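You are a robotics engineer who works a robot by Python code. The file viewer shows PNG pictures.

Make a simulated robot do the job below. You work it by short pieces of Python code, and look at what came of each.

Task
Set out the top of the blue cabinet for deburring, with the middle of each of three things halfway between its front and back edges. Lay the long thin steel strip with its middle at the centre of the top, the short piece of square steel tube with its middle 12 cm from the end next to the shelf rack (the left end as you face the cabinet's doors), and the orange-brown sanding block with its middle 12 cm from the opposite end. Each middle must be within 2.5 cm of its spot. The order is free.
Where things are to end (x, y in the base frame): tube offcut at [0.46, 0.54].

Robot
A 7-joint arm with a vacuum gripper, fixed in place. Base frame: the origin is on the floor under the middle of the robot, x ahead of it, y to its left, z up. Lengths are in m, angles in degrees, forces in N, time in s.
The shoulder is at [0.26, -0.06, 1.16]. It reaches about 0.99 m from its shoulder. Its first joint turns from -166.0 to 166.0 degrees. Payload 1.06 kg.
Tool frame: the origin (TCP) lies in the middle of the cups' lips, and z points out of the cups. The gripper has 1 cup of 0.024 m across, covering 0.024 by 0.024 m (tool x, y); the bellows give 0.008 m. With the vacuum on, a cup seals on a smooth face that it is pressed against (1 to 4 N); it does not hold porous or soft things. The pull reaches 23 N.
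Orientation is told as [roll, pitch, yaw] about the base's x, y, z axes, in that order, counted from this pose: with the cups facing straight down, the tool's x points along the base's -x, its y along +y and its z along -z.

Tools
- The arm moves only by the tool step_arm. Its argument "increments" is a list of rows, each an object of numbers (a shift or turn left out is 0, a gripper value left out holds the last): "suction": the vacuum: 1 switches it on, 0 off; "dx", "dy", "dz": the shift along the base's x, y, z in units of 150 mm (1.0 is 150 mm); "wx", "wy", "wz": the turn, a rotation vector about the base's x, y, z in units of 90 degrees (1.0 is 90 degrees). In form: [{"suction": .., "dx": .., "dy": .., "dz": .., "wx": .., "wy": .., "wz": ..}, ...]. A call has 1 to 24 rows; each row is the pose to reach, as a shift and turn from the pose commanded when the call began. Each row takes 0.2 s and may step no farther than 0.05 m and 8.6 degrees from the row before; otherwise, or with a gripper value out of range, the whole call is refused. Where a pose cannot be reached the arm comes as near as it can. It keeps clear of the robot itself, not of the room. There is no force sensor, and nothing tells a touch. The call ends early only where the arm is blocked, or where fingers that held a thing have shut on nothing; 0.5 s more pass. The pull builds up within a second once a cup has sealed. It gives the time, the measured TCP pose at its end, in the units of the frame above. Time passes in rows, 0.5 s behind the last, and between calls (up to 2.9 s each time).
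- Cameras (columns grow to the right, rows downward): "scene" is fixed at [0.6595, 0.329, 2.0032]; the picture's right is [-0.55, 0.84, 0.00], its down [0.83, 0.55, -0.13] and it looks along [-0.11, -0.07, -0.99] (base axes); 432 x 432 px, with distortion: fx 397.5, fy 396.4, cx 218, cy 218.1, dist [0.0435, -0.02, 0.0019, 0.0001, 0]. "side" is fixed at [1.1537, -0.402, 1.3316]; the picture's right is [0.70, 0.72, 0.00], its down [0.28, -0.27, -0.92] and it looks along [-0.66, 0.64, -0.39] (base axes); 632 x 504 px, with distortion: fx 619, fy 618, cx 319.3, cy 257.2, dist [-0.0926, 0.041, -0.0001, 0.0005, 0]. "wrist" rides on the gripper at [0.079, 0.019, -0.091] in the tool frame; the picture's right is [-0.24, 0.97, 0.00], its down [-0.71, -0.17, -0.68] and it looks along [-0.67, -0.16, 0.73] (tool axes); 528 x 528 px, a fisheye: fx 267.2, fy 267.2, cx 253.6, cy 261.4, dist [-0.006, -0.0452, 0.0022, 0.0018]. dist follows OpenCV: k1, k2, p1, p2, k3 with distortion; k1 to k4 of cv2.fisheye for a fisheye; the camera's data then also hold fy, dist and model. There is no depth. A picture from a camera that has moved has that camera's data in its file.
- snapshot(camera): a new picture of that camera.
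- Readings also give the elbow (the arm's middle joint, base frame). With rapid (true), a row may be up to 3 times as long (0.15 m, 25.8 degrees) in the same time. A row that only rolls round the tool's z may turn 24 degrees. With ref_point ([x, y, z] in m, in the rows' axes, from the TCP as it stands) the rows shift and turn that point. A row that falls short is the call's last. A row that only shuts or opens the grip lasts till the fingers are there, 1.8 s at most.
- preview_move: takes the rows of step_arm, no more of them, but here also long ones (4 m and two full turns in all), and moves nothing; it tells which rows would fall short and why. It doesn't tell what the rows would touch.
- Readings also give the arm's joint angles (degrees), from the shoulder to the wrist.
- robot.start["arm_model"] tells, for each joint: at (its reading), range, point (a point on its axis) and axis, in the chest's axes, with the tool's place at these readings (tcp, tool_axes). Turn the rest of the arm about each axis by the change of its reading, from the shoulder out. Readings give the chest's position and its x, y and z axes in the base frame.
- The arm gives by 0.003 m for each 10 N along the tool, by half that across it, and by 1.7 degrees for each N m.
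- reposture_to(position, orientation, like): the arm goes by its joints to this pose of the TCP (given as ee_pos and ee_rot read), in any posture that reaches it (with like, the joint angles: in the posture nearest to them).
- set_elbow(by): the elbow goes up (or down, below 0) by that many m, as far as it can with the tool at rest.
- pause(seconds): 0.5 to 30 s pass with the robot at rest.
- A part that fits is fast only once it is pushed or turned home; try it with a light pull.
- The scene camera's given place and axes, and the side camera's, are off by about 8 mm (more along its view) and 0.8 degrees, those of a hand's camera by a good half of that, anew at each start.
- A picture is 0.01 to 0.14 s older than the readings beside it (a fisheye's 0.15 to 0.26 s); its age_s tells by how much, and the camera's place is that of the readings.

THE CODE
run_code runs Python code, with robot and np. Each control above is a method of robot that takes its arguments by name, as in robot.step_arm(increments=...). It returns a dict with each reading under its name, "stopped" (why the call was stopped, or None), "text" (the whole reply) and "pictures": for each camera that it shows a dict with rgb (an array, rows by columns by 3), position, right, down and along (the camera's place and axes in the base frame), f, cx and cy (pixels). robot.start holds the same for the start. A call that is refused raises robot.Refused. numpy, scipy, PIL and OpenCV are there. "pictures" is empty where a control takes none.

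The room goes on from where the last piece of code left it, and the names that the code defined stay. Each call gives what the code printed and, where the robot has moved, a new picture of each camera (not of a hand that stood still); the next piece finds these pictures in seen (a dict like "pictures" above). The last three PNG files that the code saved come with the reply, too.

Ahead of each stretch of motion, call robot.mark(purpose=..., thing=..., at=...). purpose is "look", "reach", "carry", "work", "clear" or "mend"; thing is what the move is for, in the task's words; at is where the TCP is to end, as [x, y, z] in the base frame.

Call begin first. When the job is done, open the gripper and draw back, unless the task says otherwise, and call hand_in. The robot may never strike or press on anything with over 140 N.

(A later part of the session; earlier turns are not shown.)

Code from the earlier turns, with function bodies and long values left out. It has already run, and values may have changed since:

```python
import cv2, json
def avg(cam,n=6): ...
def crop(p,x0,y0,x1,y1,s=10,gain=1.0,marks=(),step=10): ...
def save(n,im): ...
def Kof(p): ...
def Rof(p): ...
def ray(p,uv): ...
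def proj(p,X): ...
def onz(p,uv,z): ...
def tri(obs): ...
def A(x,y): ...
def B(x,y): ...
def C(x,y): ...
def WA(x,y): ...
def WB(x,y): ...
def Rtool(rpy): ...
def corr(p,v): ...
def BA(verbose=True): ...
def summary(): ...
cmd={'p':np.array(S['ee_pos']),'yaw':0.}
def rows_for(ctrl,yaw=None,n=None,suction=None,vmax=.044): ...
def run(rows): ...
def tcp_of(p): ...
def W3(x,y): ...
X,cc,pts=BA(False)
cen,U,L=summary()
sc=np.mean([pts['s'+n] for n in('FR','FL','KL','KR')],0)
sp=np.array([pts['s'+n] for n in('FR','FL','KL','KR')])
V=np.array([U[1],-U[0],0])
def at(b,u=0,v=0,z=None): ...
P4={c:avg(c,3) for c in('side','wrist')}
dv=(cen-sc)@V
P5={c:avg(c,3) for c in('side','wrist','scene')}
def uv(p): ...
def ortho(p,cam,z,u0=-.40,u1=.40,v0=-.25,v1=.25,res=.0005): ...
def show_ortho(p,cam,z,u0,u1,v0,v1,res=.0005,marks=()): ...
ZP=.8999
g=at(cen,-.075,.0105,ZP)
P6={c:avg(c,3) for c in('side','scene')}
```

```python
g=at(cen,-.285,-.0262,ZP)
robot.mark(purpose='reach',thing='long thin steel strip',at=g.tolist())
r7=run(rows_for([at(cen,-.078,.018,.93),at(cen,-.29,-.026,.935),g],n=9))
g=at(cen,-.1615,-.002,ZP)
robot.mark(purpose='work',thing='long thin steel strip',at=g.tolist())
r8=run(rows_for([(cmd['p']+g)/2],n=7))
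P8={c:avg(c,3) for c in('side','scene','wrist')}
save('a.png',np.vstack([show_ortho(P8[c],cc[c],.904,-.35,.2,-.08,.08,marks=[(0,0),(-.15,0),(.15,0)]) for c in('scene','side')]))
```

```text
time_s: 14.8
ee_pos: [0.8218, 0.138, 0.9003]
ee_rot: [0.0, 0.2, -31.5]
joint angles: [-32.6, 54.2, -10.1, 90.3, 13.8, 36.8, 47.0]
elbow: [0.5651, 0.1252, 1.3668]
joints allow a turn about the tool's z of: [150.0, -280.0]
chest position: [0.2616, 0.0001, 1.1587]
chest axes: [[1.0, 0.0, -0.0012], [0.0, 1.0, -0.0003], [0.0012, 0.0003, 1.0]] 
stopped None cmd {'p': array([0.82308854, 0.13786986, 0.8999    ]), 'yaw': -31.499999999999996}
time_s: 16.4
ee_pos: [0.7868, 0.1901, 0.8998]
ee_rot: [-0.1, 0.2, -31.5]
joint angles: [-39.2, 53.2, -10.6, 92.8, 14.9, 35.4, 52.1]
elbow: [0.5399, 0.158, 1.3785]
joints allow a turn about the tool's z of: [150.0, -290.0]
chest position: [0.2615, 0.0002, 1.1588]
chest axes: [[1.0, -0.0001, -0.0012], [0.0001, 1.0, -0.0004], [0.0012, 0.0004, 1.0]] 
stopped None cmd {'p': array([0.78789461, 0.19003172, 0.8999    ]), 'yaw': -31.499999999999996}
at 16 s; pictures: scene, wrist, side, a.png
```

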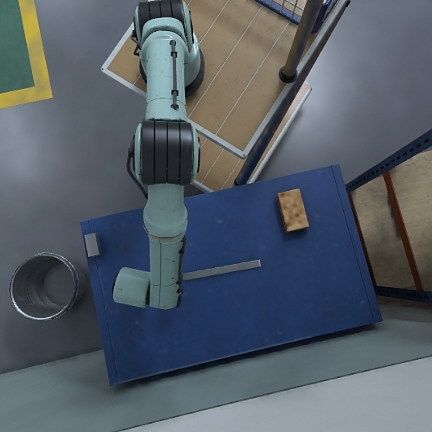

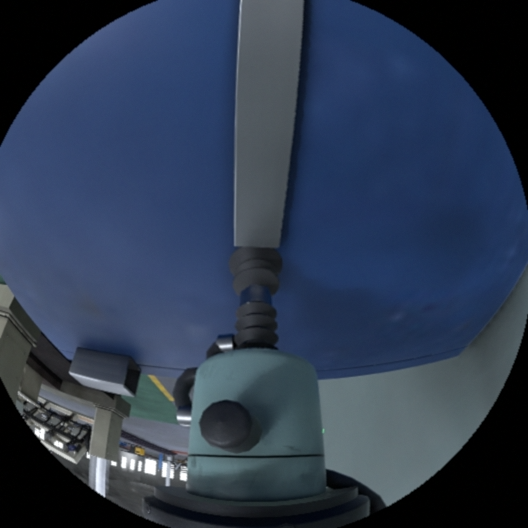

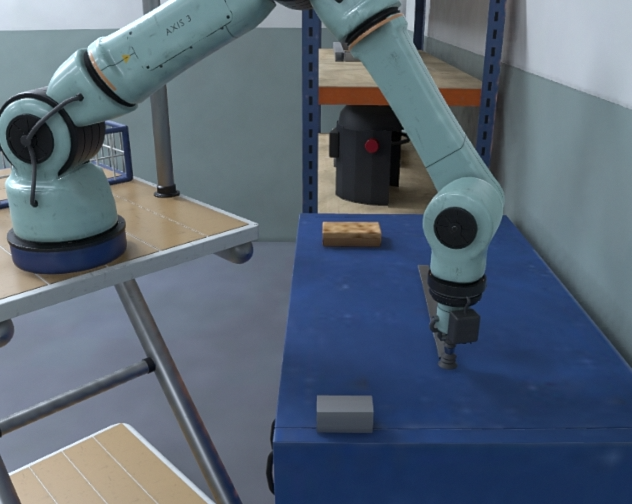

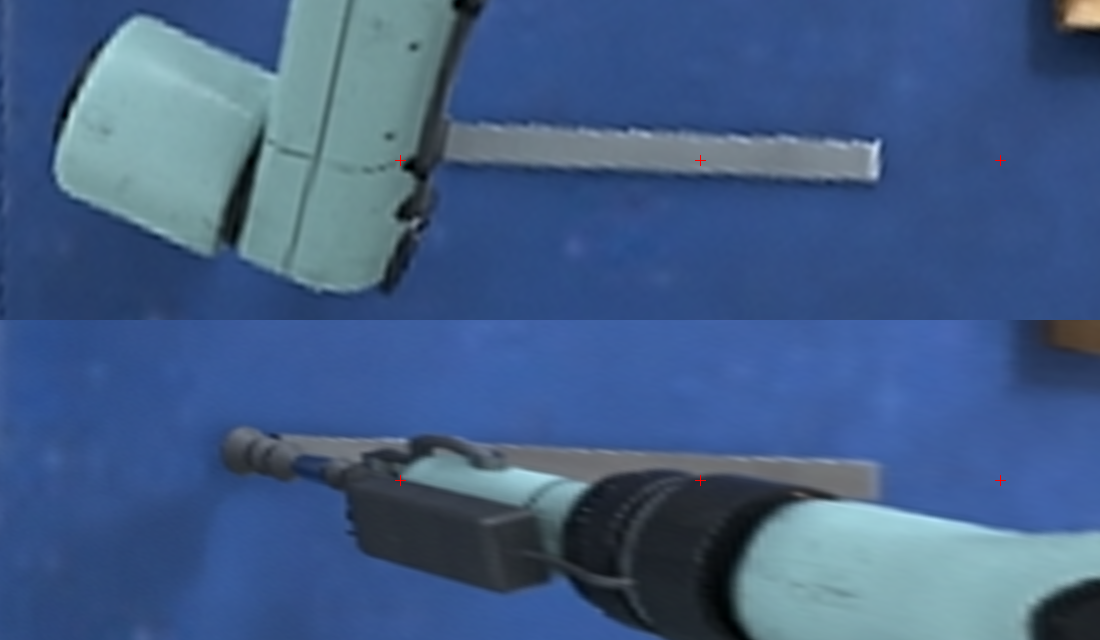

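```python
g=at(cen,-.1622,-.002,ZP)
robot.mark(purpose='work',thing='long thin steel strip',at=g.tolist())
r9=run(rows_for([g],n=7))
P9={c:avg(c,3) for c in('side','scene','wrist')}
save('a.png',np.vstack([show_ortho(P9[c],cc[c],.904,-.35,.2,-.08,.08,marks=[(0,0),(-.15,0),(.15,0)]) for c in('scene','side')]))
tc=np.mean([pts['t'+n] for n in('FR','FL','KL','KR')],0); print(tc,uv(tc))
```

```text
time_s: 18.7
ee_pos: [0.7523, 0.2432, 0.9012]
ee_rot: [-0.1, 0.2, -31.5]
joint angles: [-45.9, 52.8, -11.1, 93.9, 15.7, 34.9, 57.6]
elbow: [0.5092, 0.1889, 1.3795]
joints allow a turn about the tool's z of: [140.0, -290.0]
chest position: [0.2615, 0.0003, 1.1588]
chest axes: [[1.0, 0.0001, -0.0012], [-0.0001, 1.0, -0.0005], [0.0012, 0.0005, 1.0]] 
stopped None cmd {'p': array([0.75319646, 0.24169942, 0.8999    ]), 'yaw': -31.499999999999996}
[0.77920662 0.00832875 0.92930822] [-0.3454 -0.1489]
at 19 s; pictures: scene, wrist, side, a.png
```

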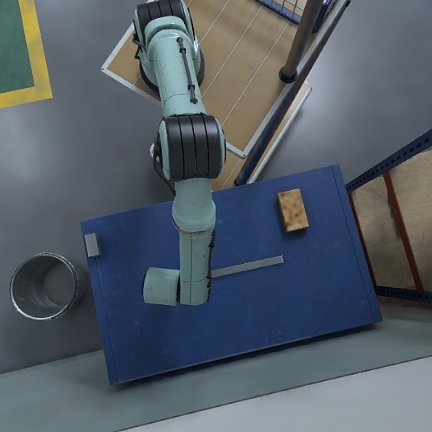

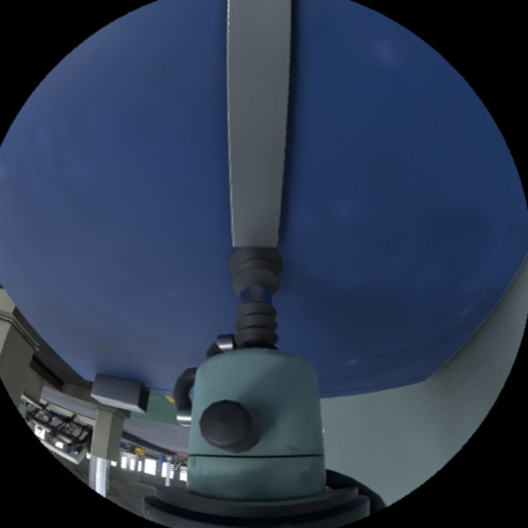

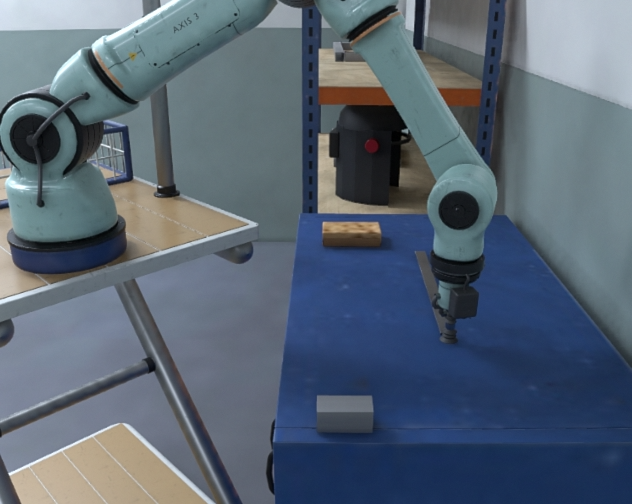

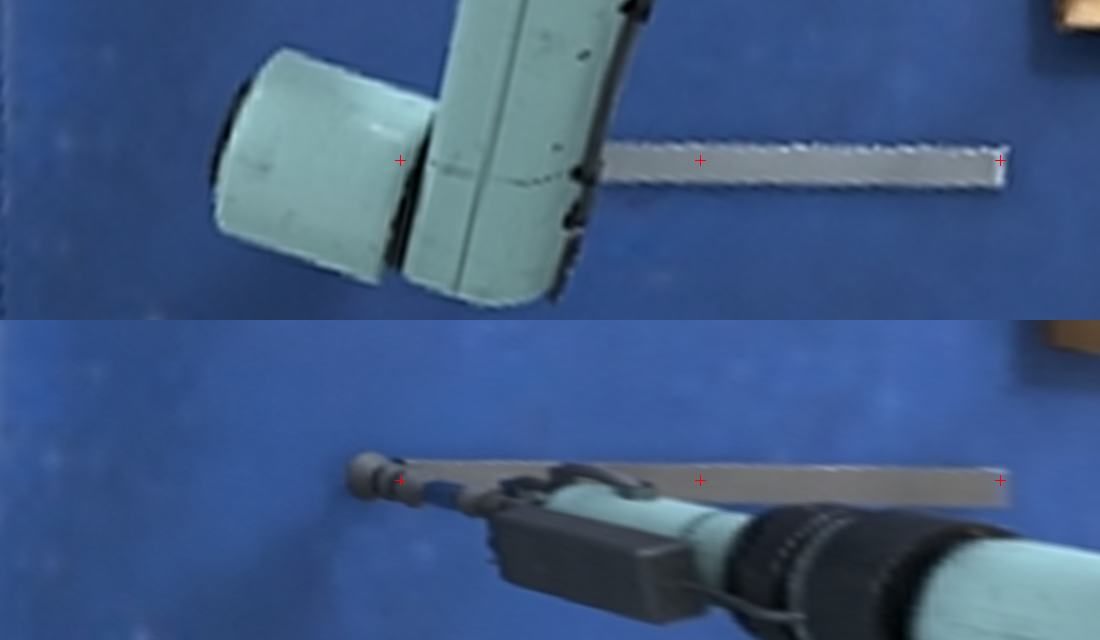

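```python
g=at(tc,-.001,0,.955)
robot.mark(purpose='reach',thing='short piece of square steel tube',at=at(tc,z=.93).tolist())
r10=run(rows_for([at(cmd['p'],-.025,-.005,.97),at(g,.005,.005,1.0),g],n=10))
P10={c:avg(c,3) for c in('side','scene','wrist')}
w=corr(P10['wrist'],X[12:18]); T=tcp_of(P10['wrist']); print(T,uv(T))
tp=np.array([pts['t'+n] for n in('FR','FL','KL','KR')])
save('a.png',crop(P10['wrist'],180,150,340,310,7,1.5,marks=proj(w,np.vstack([tp,at(T,z=.93)]))))
save('b.png',crop(P10['side'],300,350,390,445,10,1.5,marks=proj(cc['side'],np.vstack([tp,T]))))
```

```text
time_s: 21.8
ee_pos: [0.7808, 0.009, 0.956]
ee_rot: [0.0, 0.2, -31.5]
joint angles: [-23.6, 42.2, -11.7, 105.8, 14.4, 33.4, 34.2]
elbow: [0.5443, 0.0587, 1.4419]
joints allow a turn about the tool's z of: [170.0, -270.0]
chest position: [0.2604, -0.0001, 1.1589]
chest axes: [[1.0, 0.0, -0.0012], [0.0, 1.0, -0.0001], [0.0012, 0.0001, 1.0]] 
stopped None cmd {'p': array([0.77991489, 0.00762281, 0.955     ]), 'yaw': -31.499999999999996}
[0.78068146 0.00953006 0.95533694] [-0.3456 -0.147 ]
at 22 s; pictures: scene, wrist, side, a.png, b.png
```

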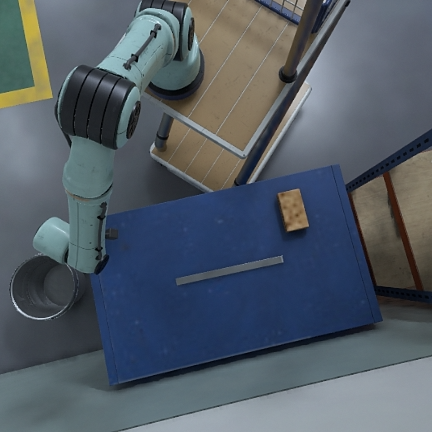

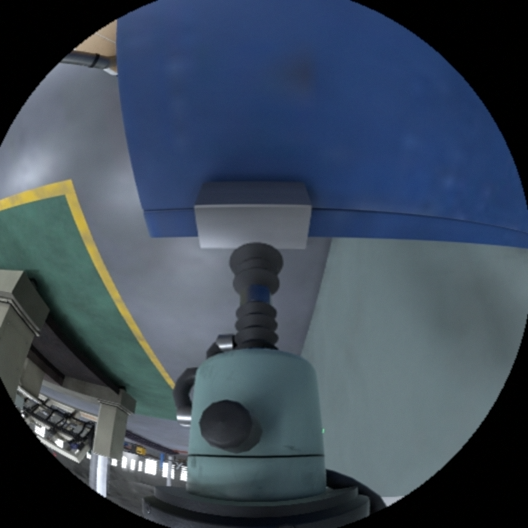

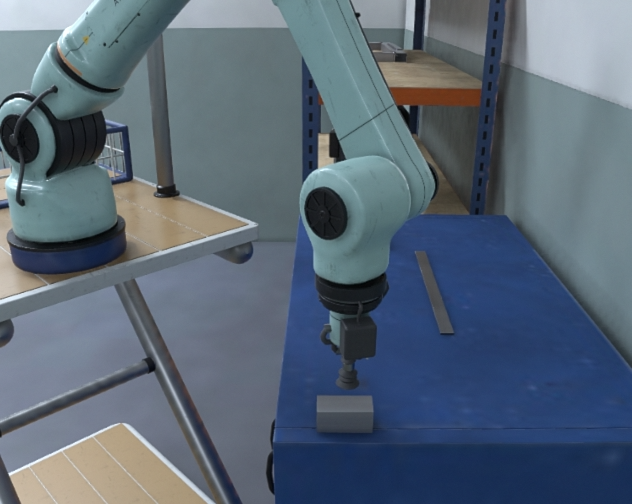

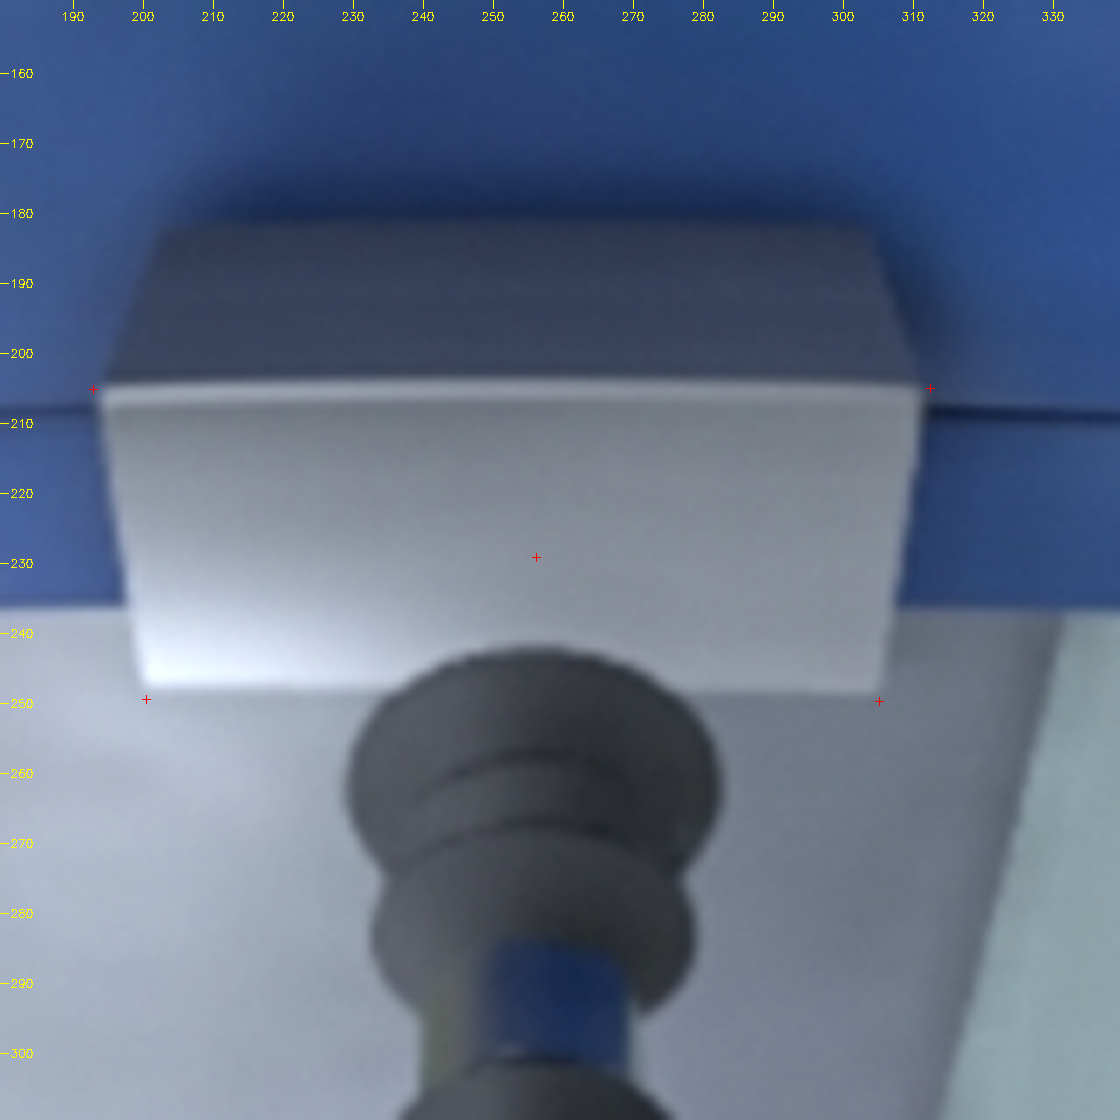

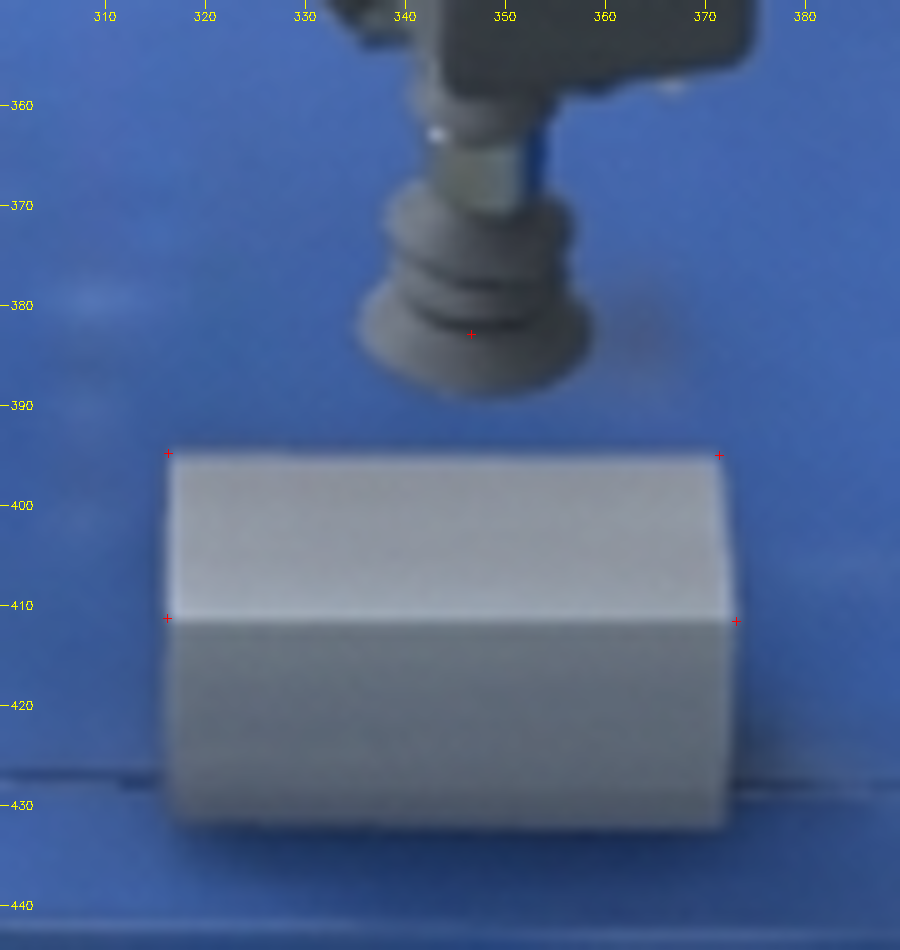

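```python
g=at(cmd['p'],.0006,-.002,.9235)
robot.mark(purpose='reach',thing='short piece of square steel tube',at=g.tolist())
rows=rows_for([g],n=4)
for r in rows[2:]: r['suction']=1
rows+= [dict(rows[-1]) for _ in range(2)]
r11=run(rows)
Pg=avg('wrist',1)
pick=cmd['p'].copy()
tgtT=at(cen,L/2-.12,0,.927)
robot.mark(purpose='carry',thing='short piece of square steel tube',at=tgtT.tolist())
r12=run(rows_for([at(pick,0,0,.945),at(pick,.012,.004,.958)],n=3))
P12={c:avg(c,2) for c in('side','wrist')}
save('a.png',np.hstack([crop(Pg,170,170,340,350,4,1.5),crop(P12['wrist'],170,170,340,350,4,1.5)]))
save('b.png',crop(P12['side'],290,330,410,445,7,1.5))
```

```text
time_s: 23.1
ee_pos: [0.7789, 0.0088, 0.9287]
ee_rot: [0.0, 0.1, -31.5]
joint angles: [-23.0, 45.0, -10.7, 106.0, 15.3, 30.4, 33.6]
elbow: [0.555, 0.0579, 1.4233]
joints allow a turn about the tool's z of: [170.0, -270.0]
chest position: [0.26, 0.0001, 1.1591]
chest axes: [[1.0, 0.0001, -0.0006], [-0.0001, 1.0, -0.0002], [0.0006, 0.0002, 1.0]] 
stopped None cmd {'p': array([0.77807805, 0.00662983, 0.9235    ]), 'yaw': -31.499999999999996}
time_s: 24.0
ee_pos: [0.7708, 0.0191, 0.9582]
ee_rot: [-0.1, 0.3, -31.6]
joint angles: [-25.1, 41.5, -11.8, 107.1, 14.7, 33.1, 35.2]
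elbow: [0.5372, 0.0636, 1.4469]
joints allow a turn about the tool's z of: [170.0, -270.0]
chest position: [0.2603, 0.0, 1.159]
chest axes: [[1.0, -0.0001, -0.0008], [0.0001, 1.0, -0.0001], [0.0008, 0.0001, 1.0]] 
stopped None cmd {'p': array([0.77240254, 0.0179342 , 0.958     ]), 'yaw': -31.499999999999996}
at 24 s; pictures: scene, wrist, side, a.png, b.png
```

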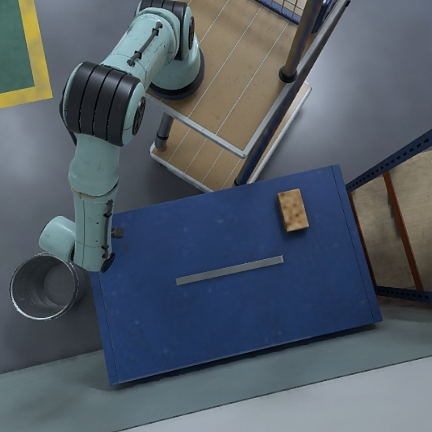

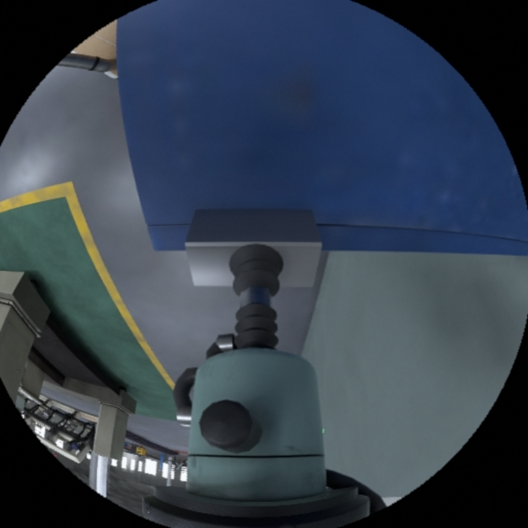

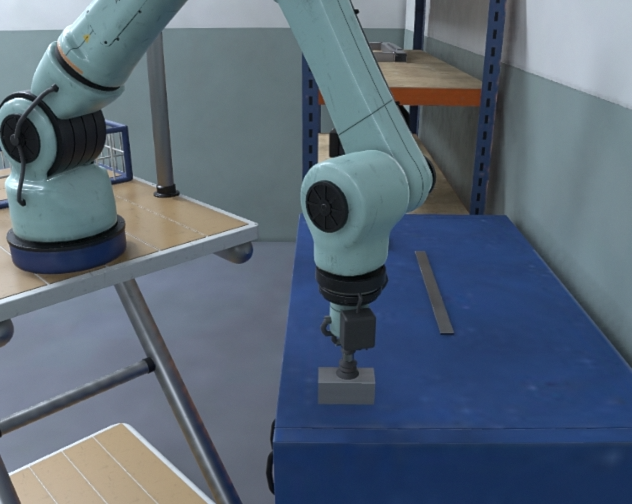

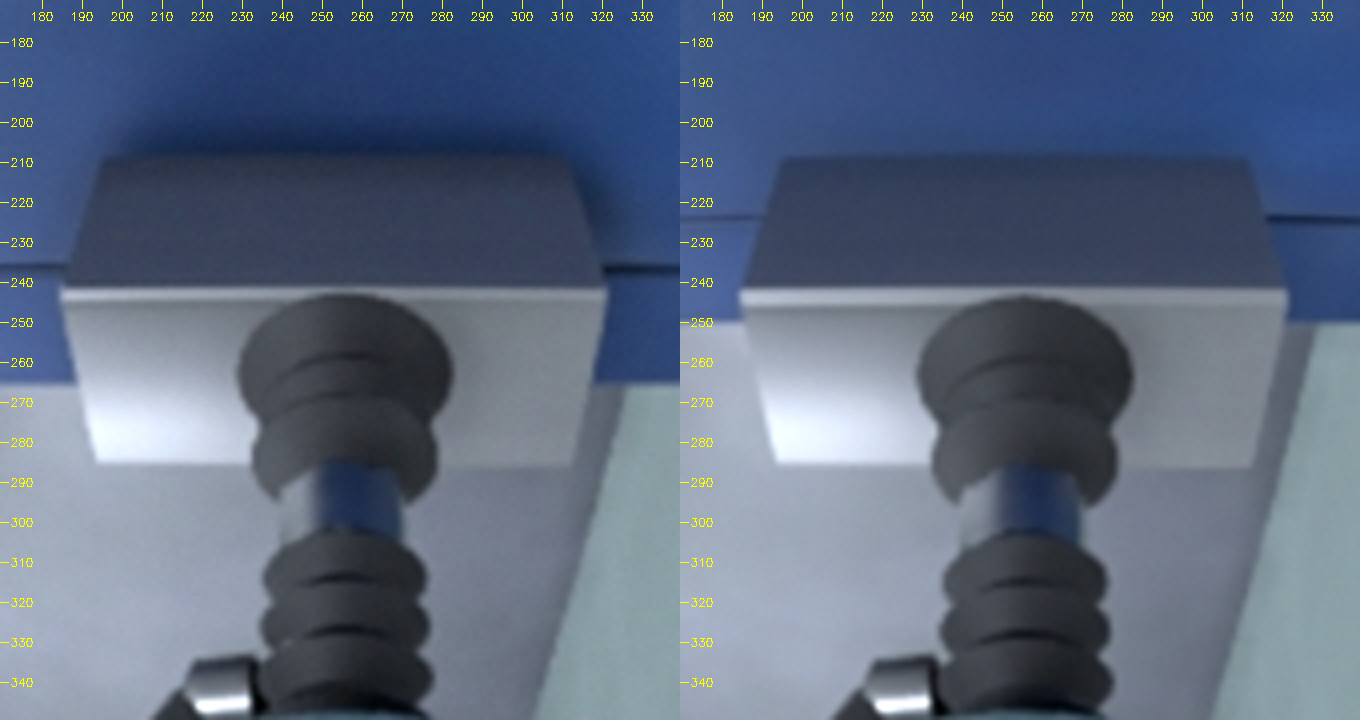

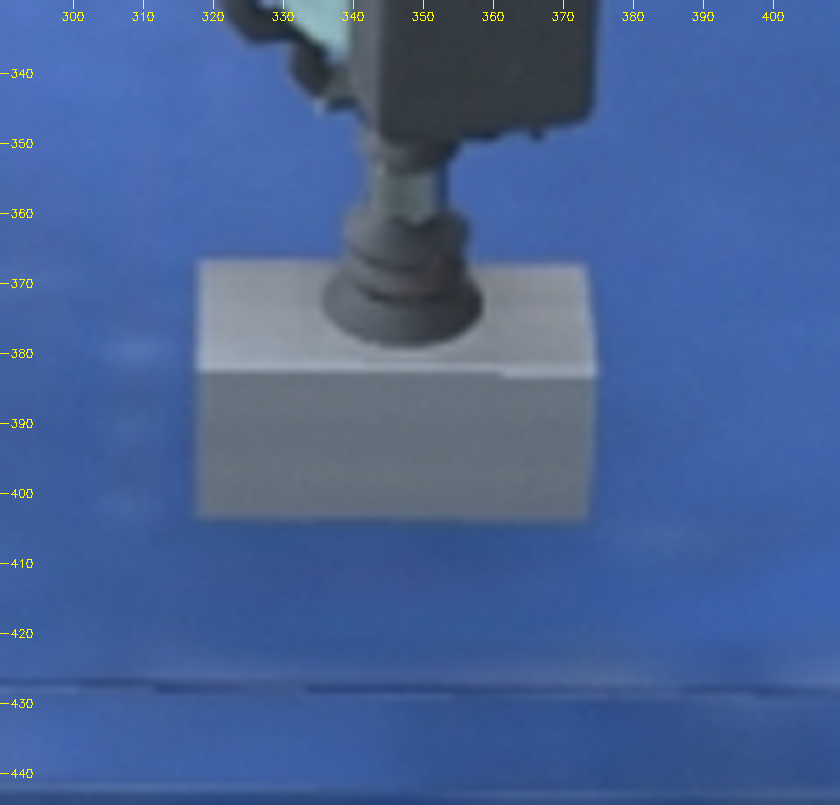

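```python
g=at(cen,L/2-.12+.0005,.001,.9272)
rows=rows_for([at(cmd['p'],.05,.015,1.0),at(g,0,0,1.02),at(g,z=.97),g],n=20)
print(robot.preview_move(increments=rows)['text'], [round(r['dz']*.15+cmd['p'][2],4) for r in rows])
# slow the last centimetres
rows=rows_for([at(cmd['p'],.05,.015,1.0),at(g,0,0,1.02),at(g,z=.97),at(g,z=.931)],n=20)
rows.append(dict(rows[-1],dz=float((g[2]-cmd['p'][2])/.15)))
robot.mark(purpose='carry',thing='short piece of square steel tube',at=g.tolist())
r13=run(rows)
P13={c:avg(c,2) for c in('side','wrist')}
print(tcp_of(P13['wrist']))
save('a.png',np.hstack([crop(P12['wrist'],170,170,340,350,4,1.5),crop(P13['wrist'],170,170,340,350,4,1.5)]))
save('b.png',crop(P13['side'],310,170,450,270,8,1.5))
```

```text
every row is in reach [np.float64(0.9625), np.float64(0.9722), np.float64(0.982), np.float64(0.99), np.float64(0.996), np.float64(1.0004), np.float64(1.0039), np.float64(1.0066), np.float64(1.0086), np.float64(1.0102), np.float64(1.0115), np.float64(1.0124), np.float64(1.0128), np.float64(1.0126), np.float64(1.0113), np.float64(1.0077), np.float64(0.9906), np.float64(0.9573), np.float64(0.935), np.float64(0.9272)]
time_s: 28.5
ee_pos: [0.4594, 0.5402, 0.9294]
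ee_rot: [0.0, 0.2, -31.6]
joint angles: [-85.2, 55.2, -12.2, 81.9, 14.7, 44.3, 99.0]
elbow: [0.3003, 0.3005, 1.3647]
joints allow a turn about the tool's z of: [90.0, -330.0]
chest position: [0.26, 0.0004, 1.1591]
chest axes: [[1.0, 0.0001, -0.0006], [-0.0001, 1.0, -0.0004], [0.0006, 0.0004, 1.0]] 
stopped None cmd {'p': array([0.46024133, 0.53792542, 0.9272    ]), 'yaw': -31.499999999999996}
[0.46027312 0.54190838 0.92804862]
at 29 s; pictures: scene, wrist, side, a.png, b.png
```

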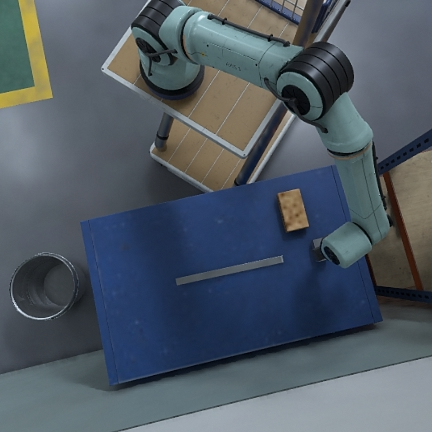

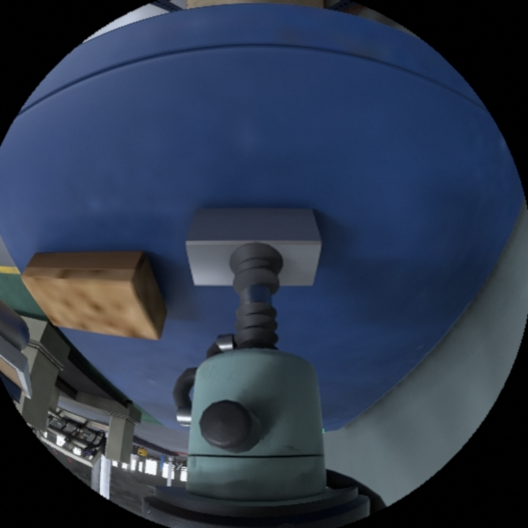

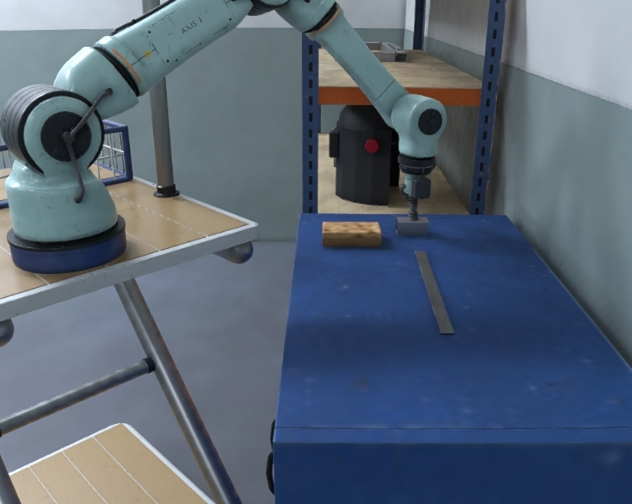

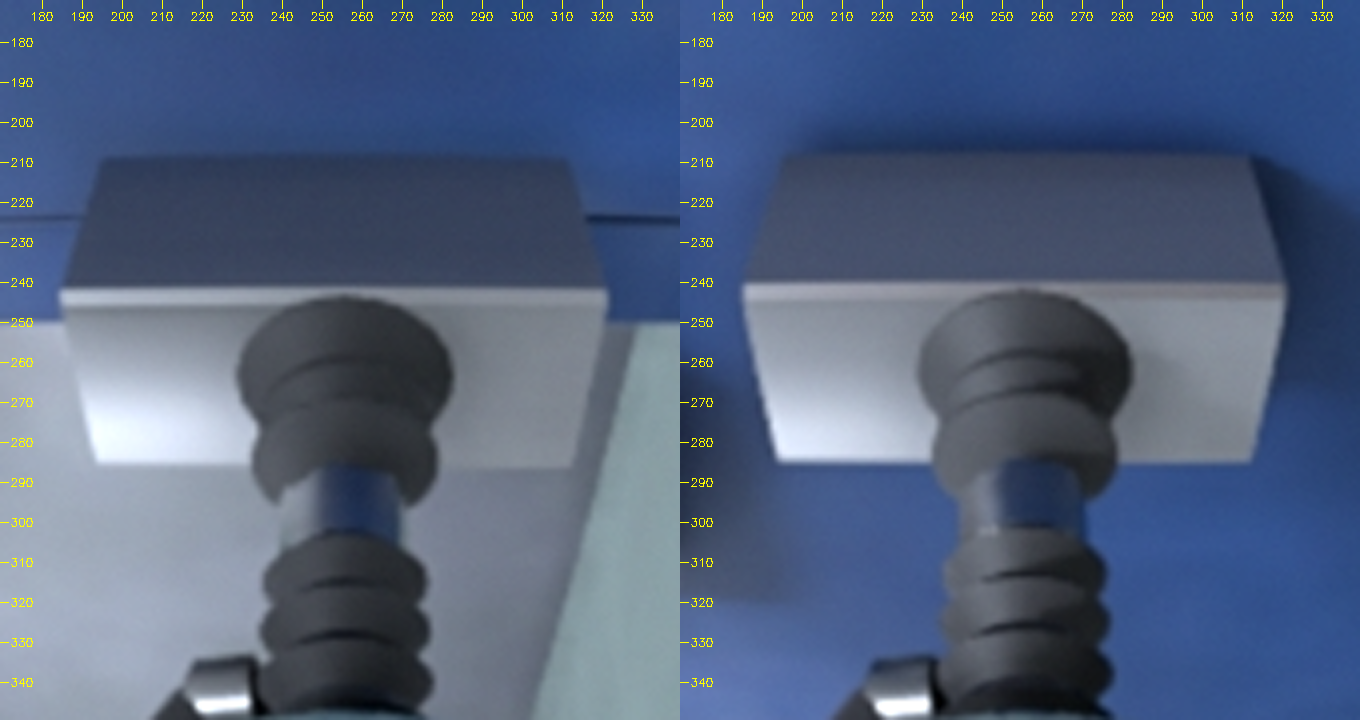

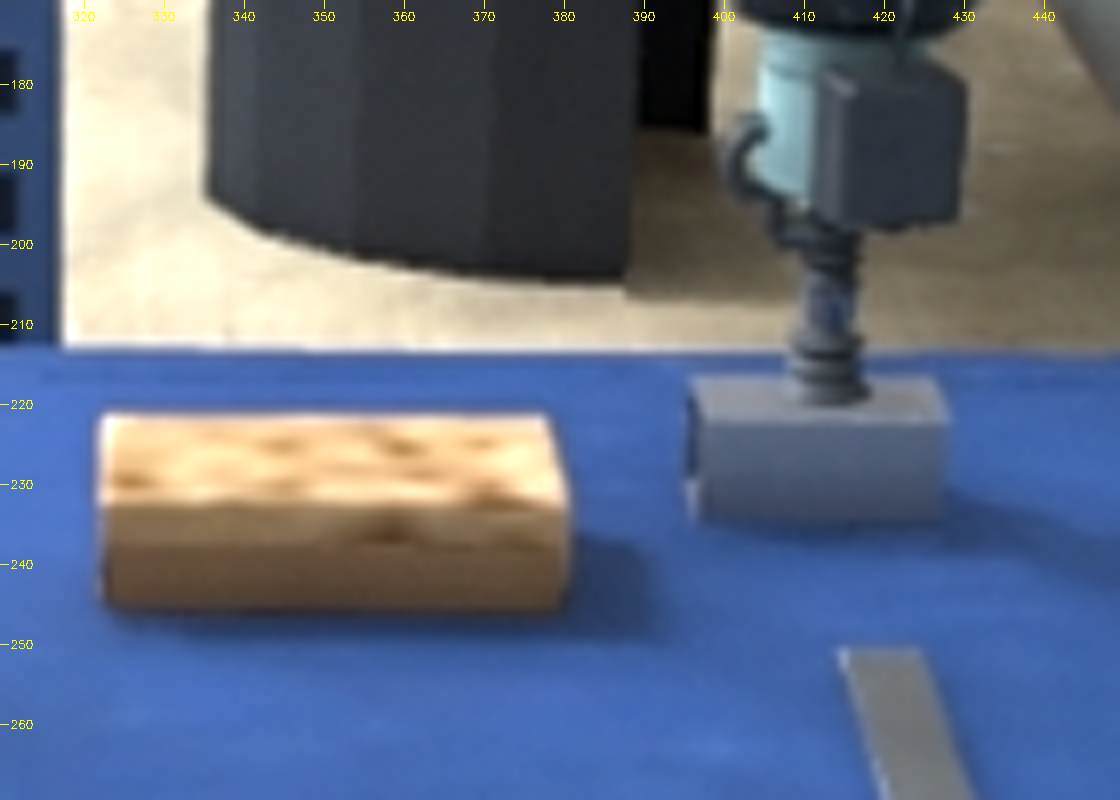

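```python
robot.mark(purpose='clear',thing='short piece of square steel tube',at=cmd['p'].tolist())
run([{'suction':0},{'suction':0}])
bc=np.mean([pts['b'+n] for n in('FR','FL','KL','KR')],0); print(bc,uv(bc))
off=np.array([0,.002,0])
g=at(bc-off,z=.945)
robot.mark(purpose='reach',thing='orange-brown sanding block',at=at(bc,z=.93).tolist())
r14=run(rows_for([at(cmd['p'],z=.985),at(g,z=.985),g],n=8))
P14={c:avg(c,2) for c in('side','wrist')}
w=corr(P14['wrist'],X[12:18]); T=tcp_of(P14['wrist']); print(T,uv(T))
bp=np.array([pts['b'+n] for n in('FR','FL','KL','KR')])
save('a.png',crop(P14['wrist'],110,140,410,340,4,1.3,marks=proj(w,np.vstack([bp,at(T,z=.93)]))))
save('b.png',crop(P14['side'],310,170,450,270,8,1.3))
```

```text
time_s: 30.2
ee_pos: [0.4594, 0.539, 0.9288]
ee_rot: [-0.1, 0.2, -31.6]
joint angles: [-85.2, 55.1, -12.2, 82.3, 14.7, 44.1, 98.9]
elbow: [0.3013, 0.2976, 1.365]
joints allow a turn about the tool's z of: [90.0, -330.0]
chest position: [0.2611, 0.0012, 1.1606]
chest axes: [[1.0, 0.0, -0.0008], [0.0, 1.0, -0.001], [0.0008, 0.001, 1.0]] 
stopped None cmd {'p': array([0.46024133, 0.53792542, 0.9272    ]), 'yaw': -31.499999999999996}
[0.40744407 0.41953325 0.92953849] [ 0.2082 -0.1201]
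time_s: 32.2
ee_pos: [0.4069, 0.419, 0.9443]
ee_rot: [-0.1, 0.2, -31.6]
joint angles: [-91.1, 41.8, -13.7, 109.9, 18.5, 30.4, 96.2]
elbow: [0.2627, 0.2442, 1.4451]
joints allow a turn about the tool's z of: [100.0, -340.0]
chest position: [0.261, 0.0009, 1.1606]
chest axes: [[1.0, -0.0001, -0.0008], [0.0001, 1.0, -0.0008], [0.0008, 0.0008, 1.0]] 
stopped None cmd {'p': array([0.40744407, 0.41753325, 0.945     ]), 'yaw': -31.499999999999996}
[0.40573263 0.42001823 0.94459464] [ 0.2098 -0.121 ]
at 32 s; pictures: scene, wrist, side, a.png, b.png
```

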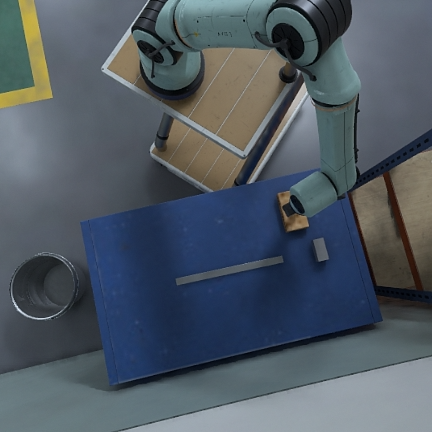

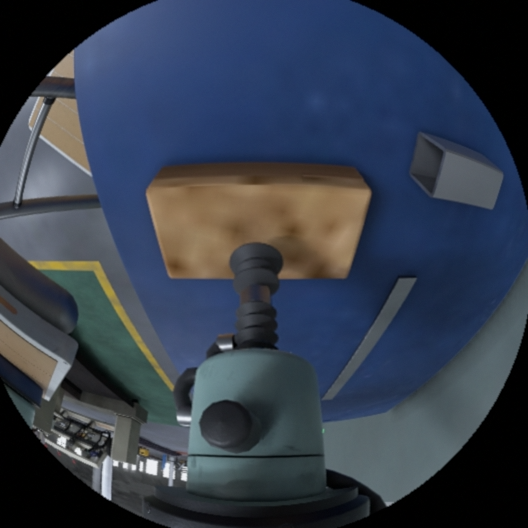

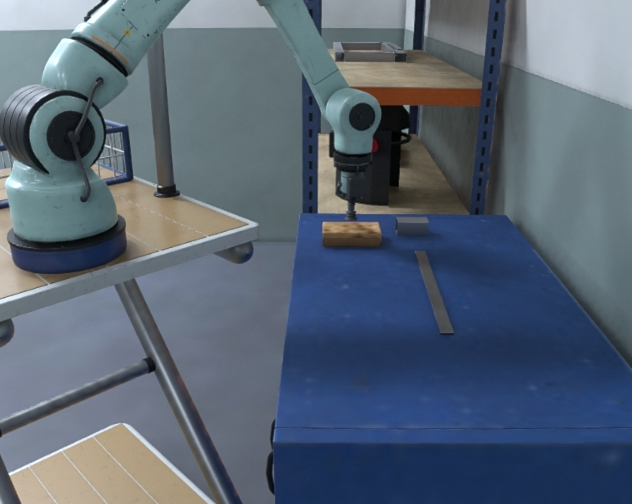

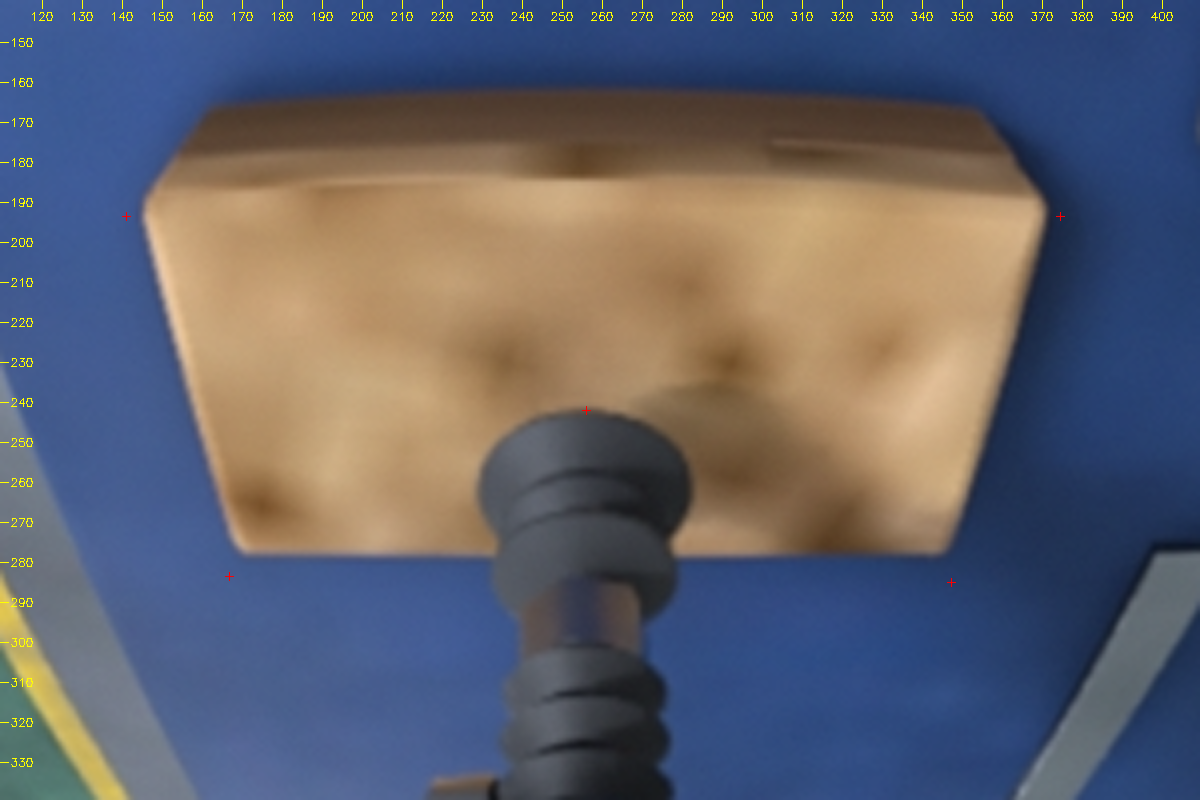

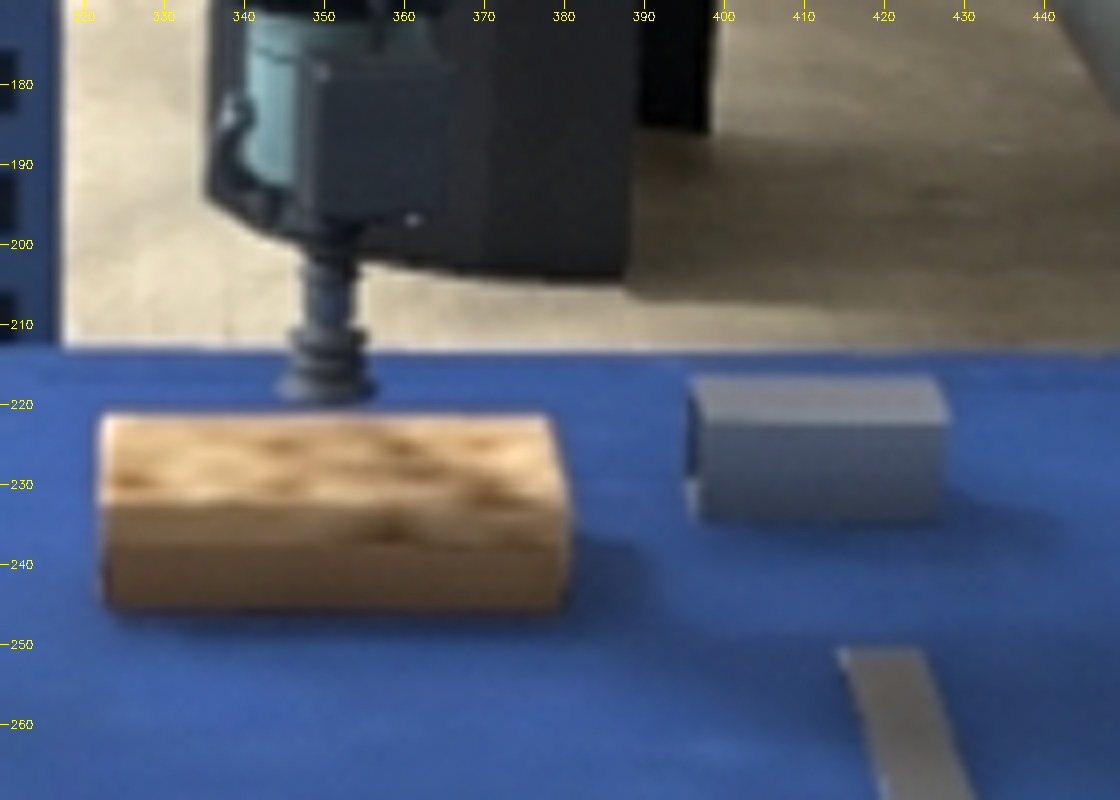

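```python
g=at(cmd['p'],-.001,.0008,.9215)
robot.mark(purpose='reach',thing='orange-brown sanding block',at=g.tolist())
rows=rows_for([g],n=4)
for r in rows[2:]: r['suction']=1
rows+= [dict(rows[-1]) for _ in range(2)]
r15=run(rows)
Pg=avg('wrist',1); print(tcp_of(Pg))
pick=cmd['p'].copy()
tgtB=at(cen,-(L/2-.12),0,.924)
robot.mark(purpose='carry',thing='orange-brown sanding block',at=tgtB.tolist())
r16=run(rows_for([at(pick,0,0,.938),at(pick,-.006,.001,.946)],n=3))
P16={c:avg(c,2) for c in('side','wrist')}
save('a.png',np.hstack([crop(Pg,110,150,410,350,3,1.3),crop(P16['wrist'],110,150,410,350,3,1.3)]))
save('b.png',crop(P16['side'],310,170,450,270,8,1.3))
```

```text
time_s: 33.5
ee_pos: [0.4088, 0.4184, 0.9252]
ee_rot: [0.0, 0.2, -31.6]
joint angles: [-90.0, 44.2, -12.7, 109.4, 19.2, 28.4, 95.3]
elbow: [0.2685, 0.2563, 1.4306]
joints allow a turn about the tool's z of: [100.0, -340.0]
chest position: [0.2611, 0.0004, 1.1601]
chest axes: [[1.0, 0.0, -0.0005], [0.0, 1.0, -0.0002], [0.0005, 0.0002, 1.0]] 
stopped None cmd {'p': array([0.4087171 , 0.41739392, 0.9215    ]), 'yaw': -31.499999999999996}
[0.40803834 0.41939863 0.9239184 ]
time_s: 34.5
ee_pos: [0.4137, 0.4146, 0.9475]
ee_rot: [-0.1, 0.2, -31.6]
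joint angles: [-90.3, 41.6, -13.7, 110.1, 18.5, 30.4, 95.3]
elbow: [0.2671, 0.2427, 1.4459]
joints allow a turn about the tool's z of: [100.0, -340.0]
chest position: [0.2612, 0.0007, 1.1601]
chest axes: [[1.0, 0.0, -0.0006], [0.0, 1.0, -0.0004], [0.0006, 0.0004, 1.0]] 
stopped None cmd {'p': array([0.41367267, 0.41386656, 0.946     ]), 'yaw': -31.499999999999996}
at 35 s; pictures: scene, wrist, side, a.png, b.png
```

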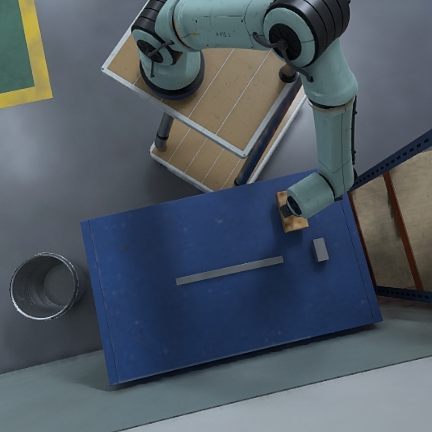

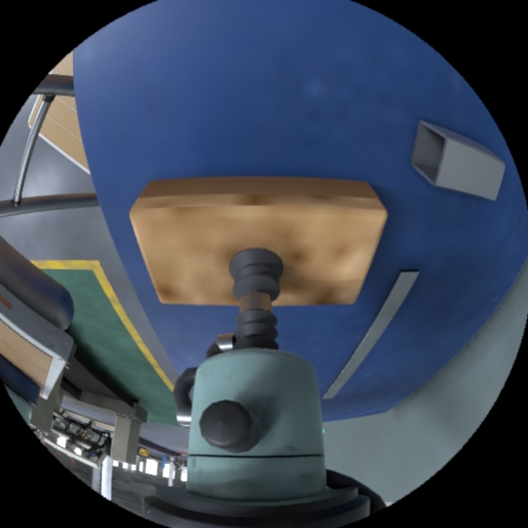

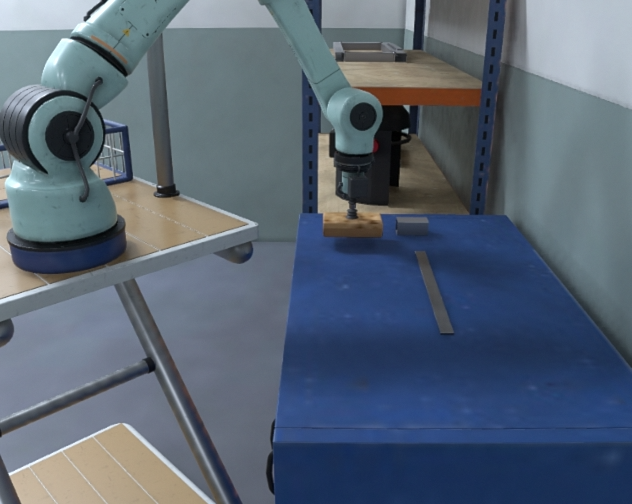

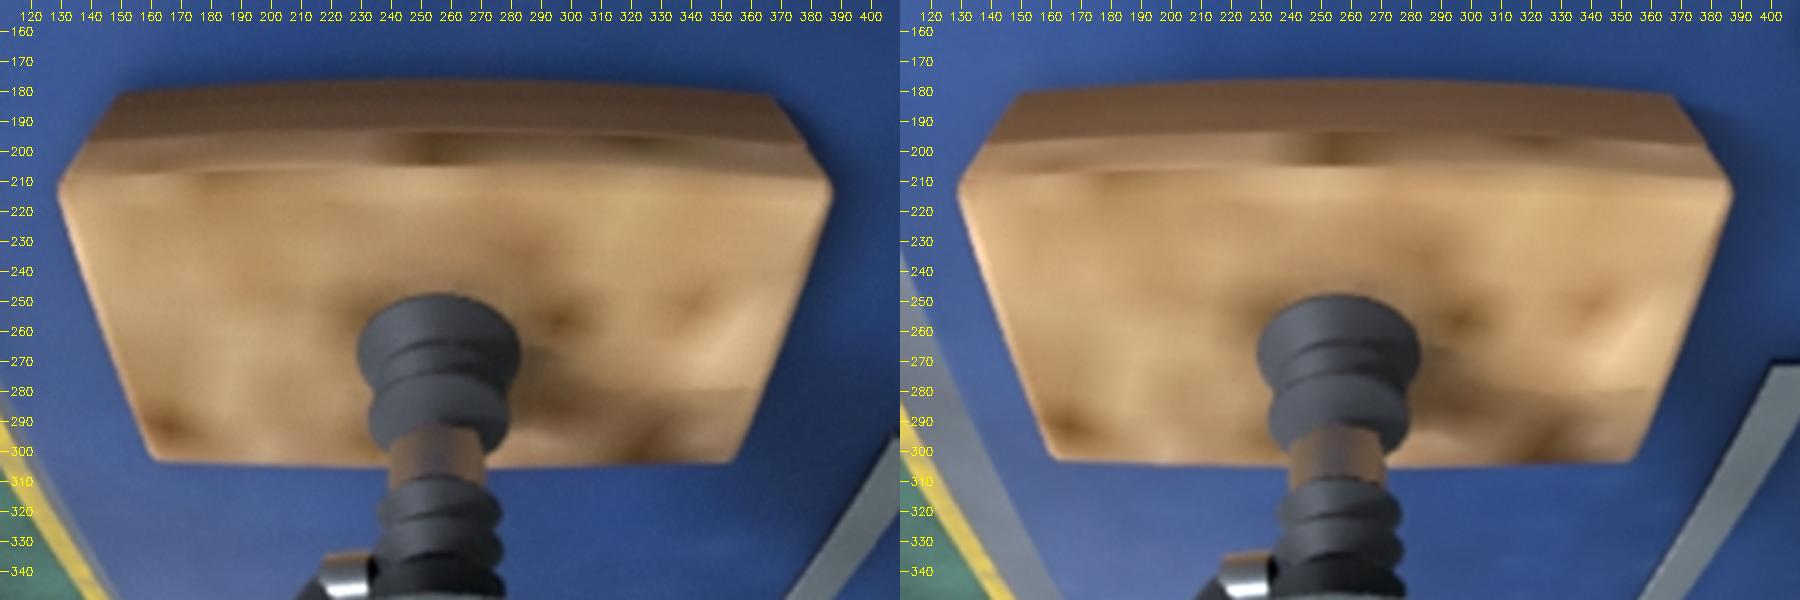

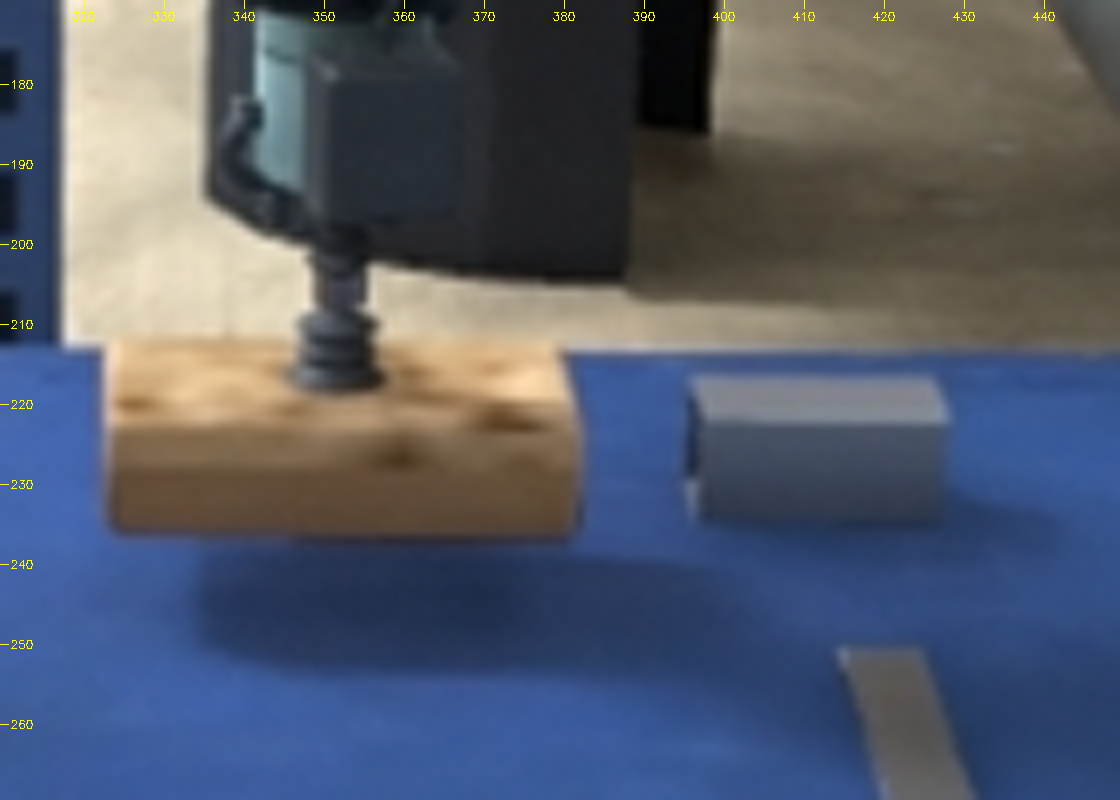

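```python
g=at(cen,-(L/2-.12)-.0012,-.0008,.9228)
rows=rows_for([at(cmd['p'],-.04,.01,.975),at(g,0,0,.985),at(g,z=.955),at(g,z=.928)],n=17)
rows.append(dict(rows[-1],dz=float((g[2]-cmd['p'][2])/.15)))
robot.mark(purpose='carry',thing='orange-brown sanding block',at=g.tolist())
r17=run(rows)
P17={c:avg(c,2) for c in('side','wrist')}
print(tcp_of(P17['wrist']))
save('a.png',np.hstack([crop(Pg,110,150,410,350,3,1.3),crop(P17['wrist'],110,150,410,350,3,1.3)]))
save('b.png',crop(P17['side'],400,310,540,410,8,1.3,marks=proj(cc['side'],[at(tgtB,a,b,z) for a in(-.031,.031) for b in(-.055,.055) for z in(.9004,.9285)])))
```

```text
time_s: 38.3
ee_pos: [0.82, 0.177, 0.9267]
ee_rot: [0.1, -0.3, -31.5]
joint angles: [-36.6, 52.6, -11.0, 88.3, 13.3, 40.1, 51.0]
elbow: [0.546, 0.1454, 1.3783]
joints allow a turn about the tool's z of: [150.0, -280.0]
chest position: [0.2611, 0.0002, 1.1601]
chest axes: [[1.0, -0.0001, -0.0005], [0.0001, 1.0, -0.0001], [0.0005, 0.0001, 1.0]] 
stopped None cmd {'p': array([0.81984886, 0.17696079, 0.9228    ]), 'yaw': -31.499999999999996}
[0.81887795 0.1772262  0.92593523]
at 38 s; pictures: scene, wrist, side, a.png, b.png
```

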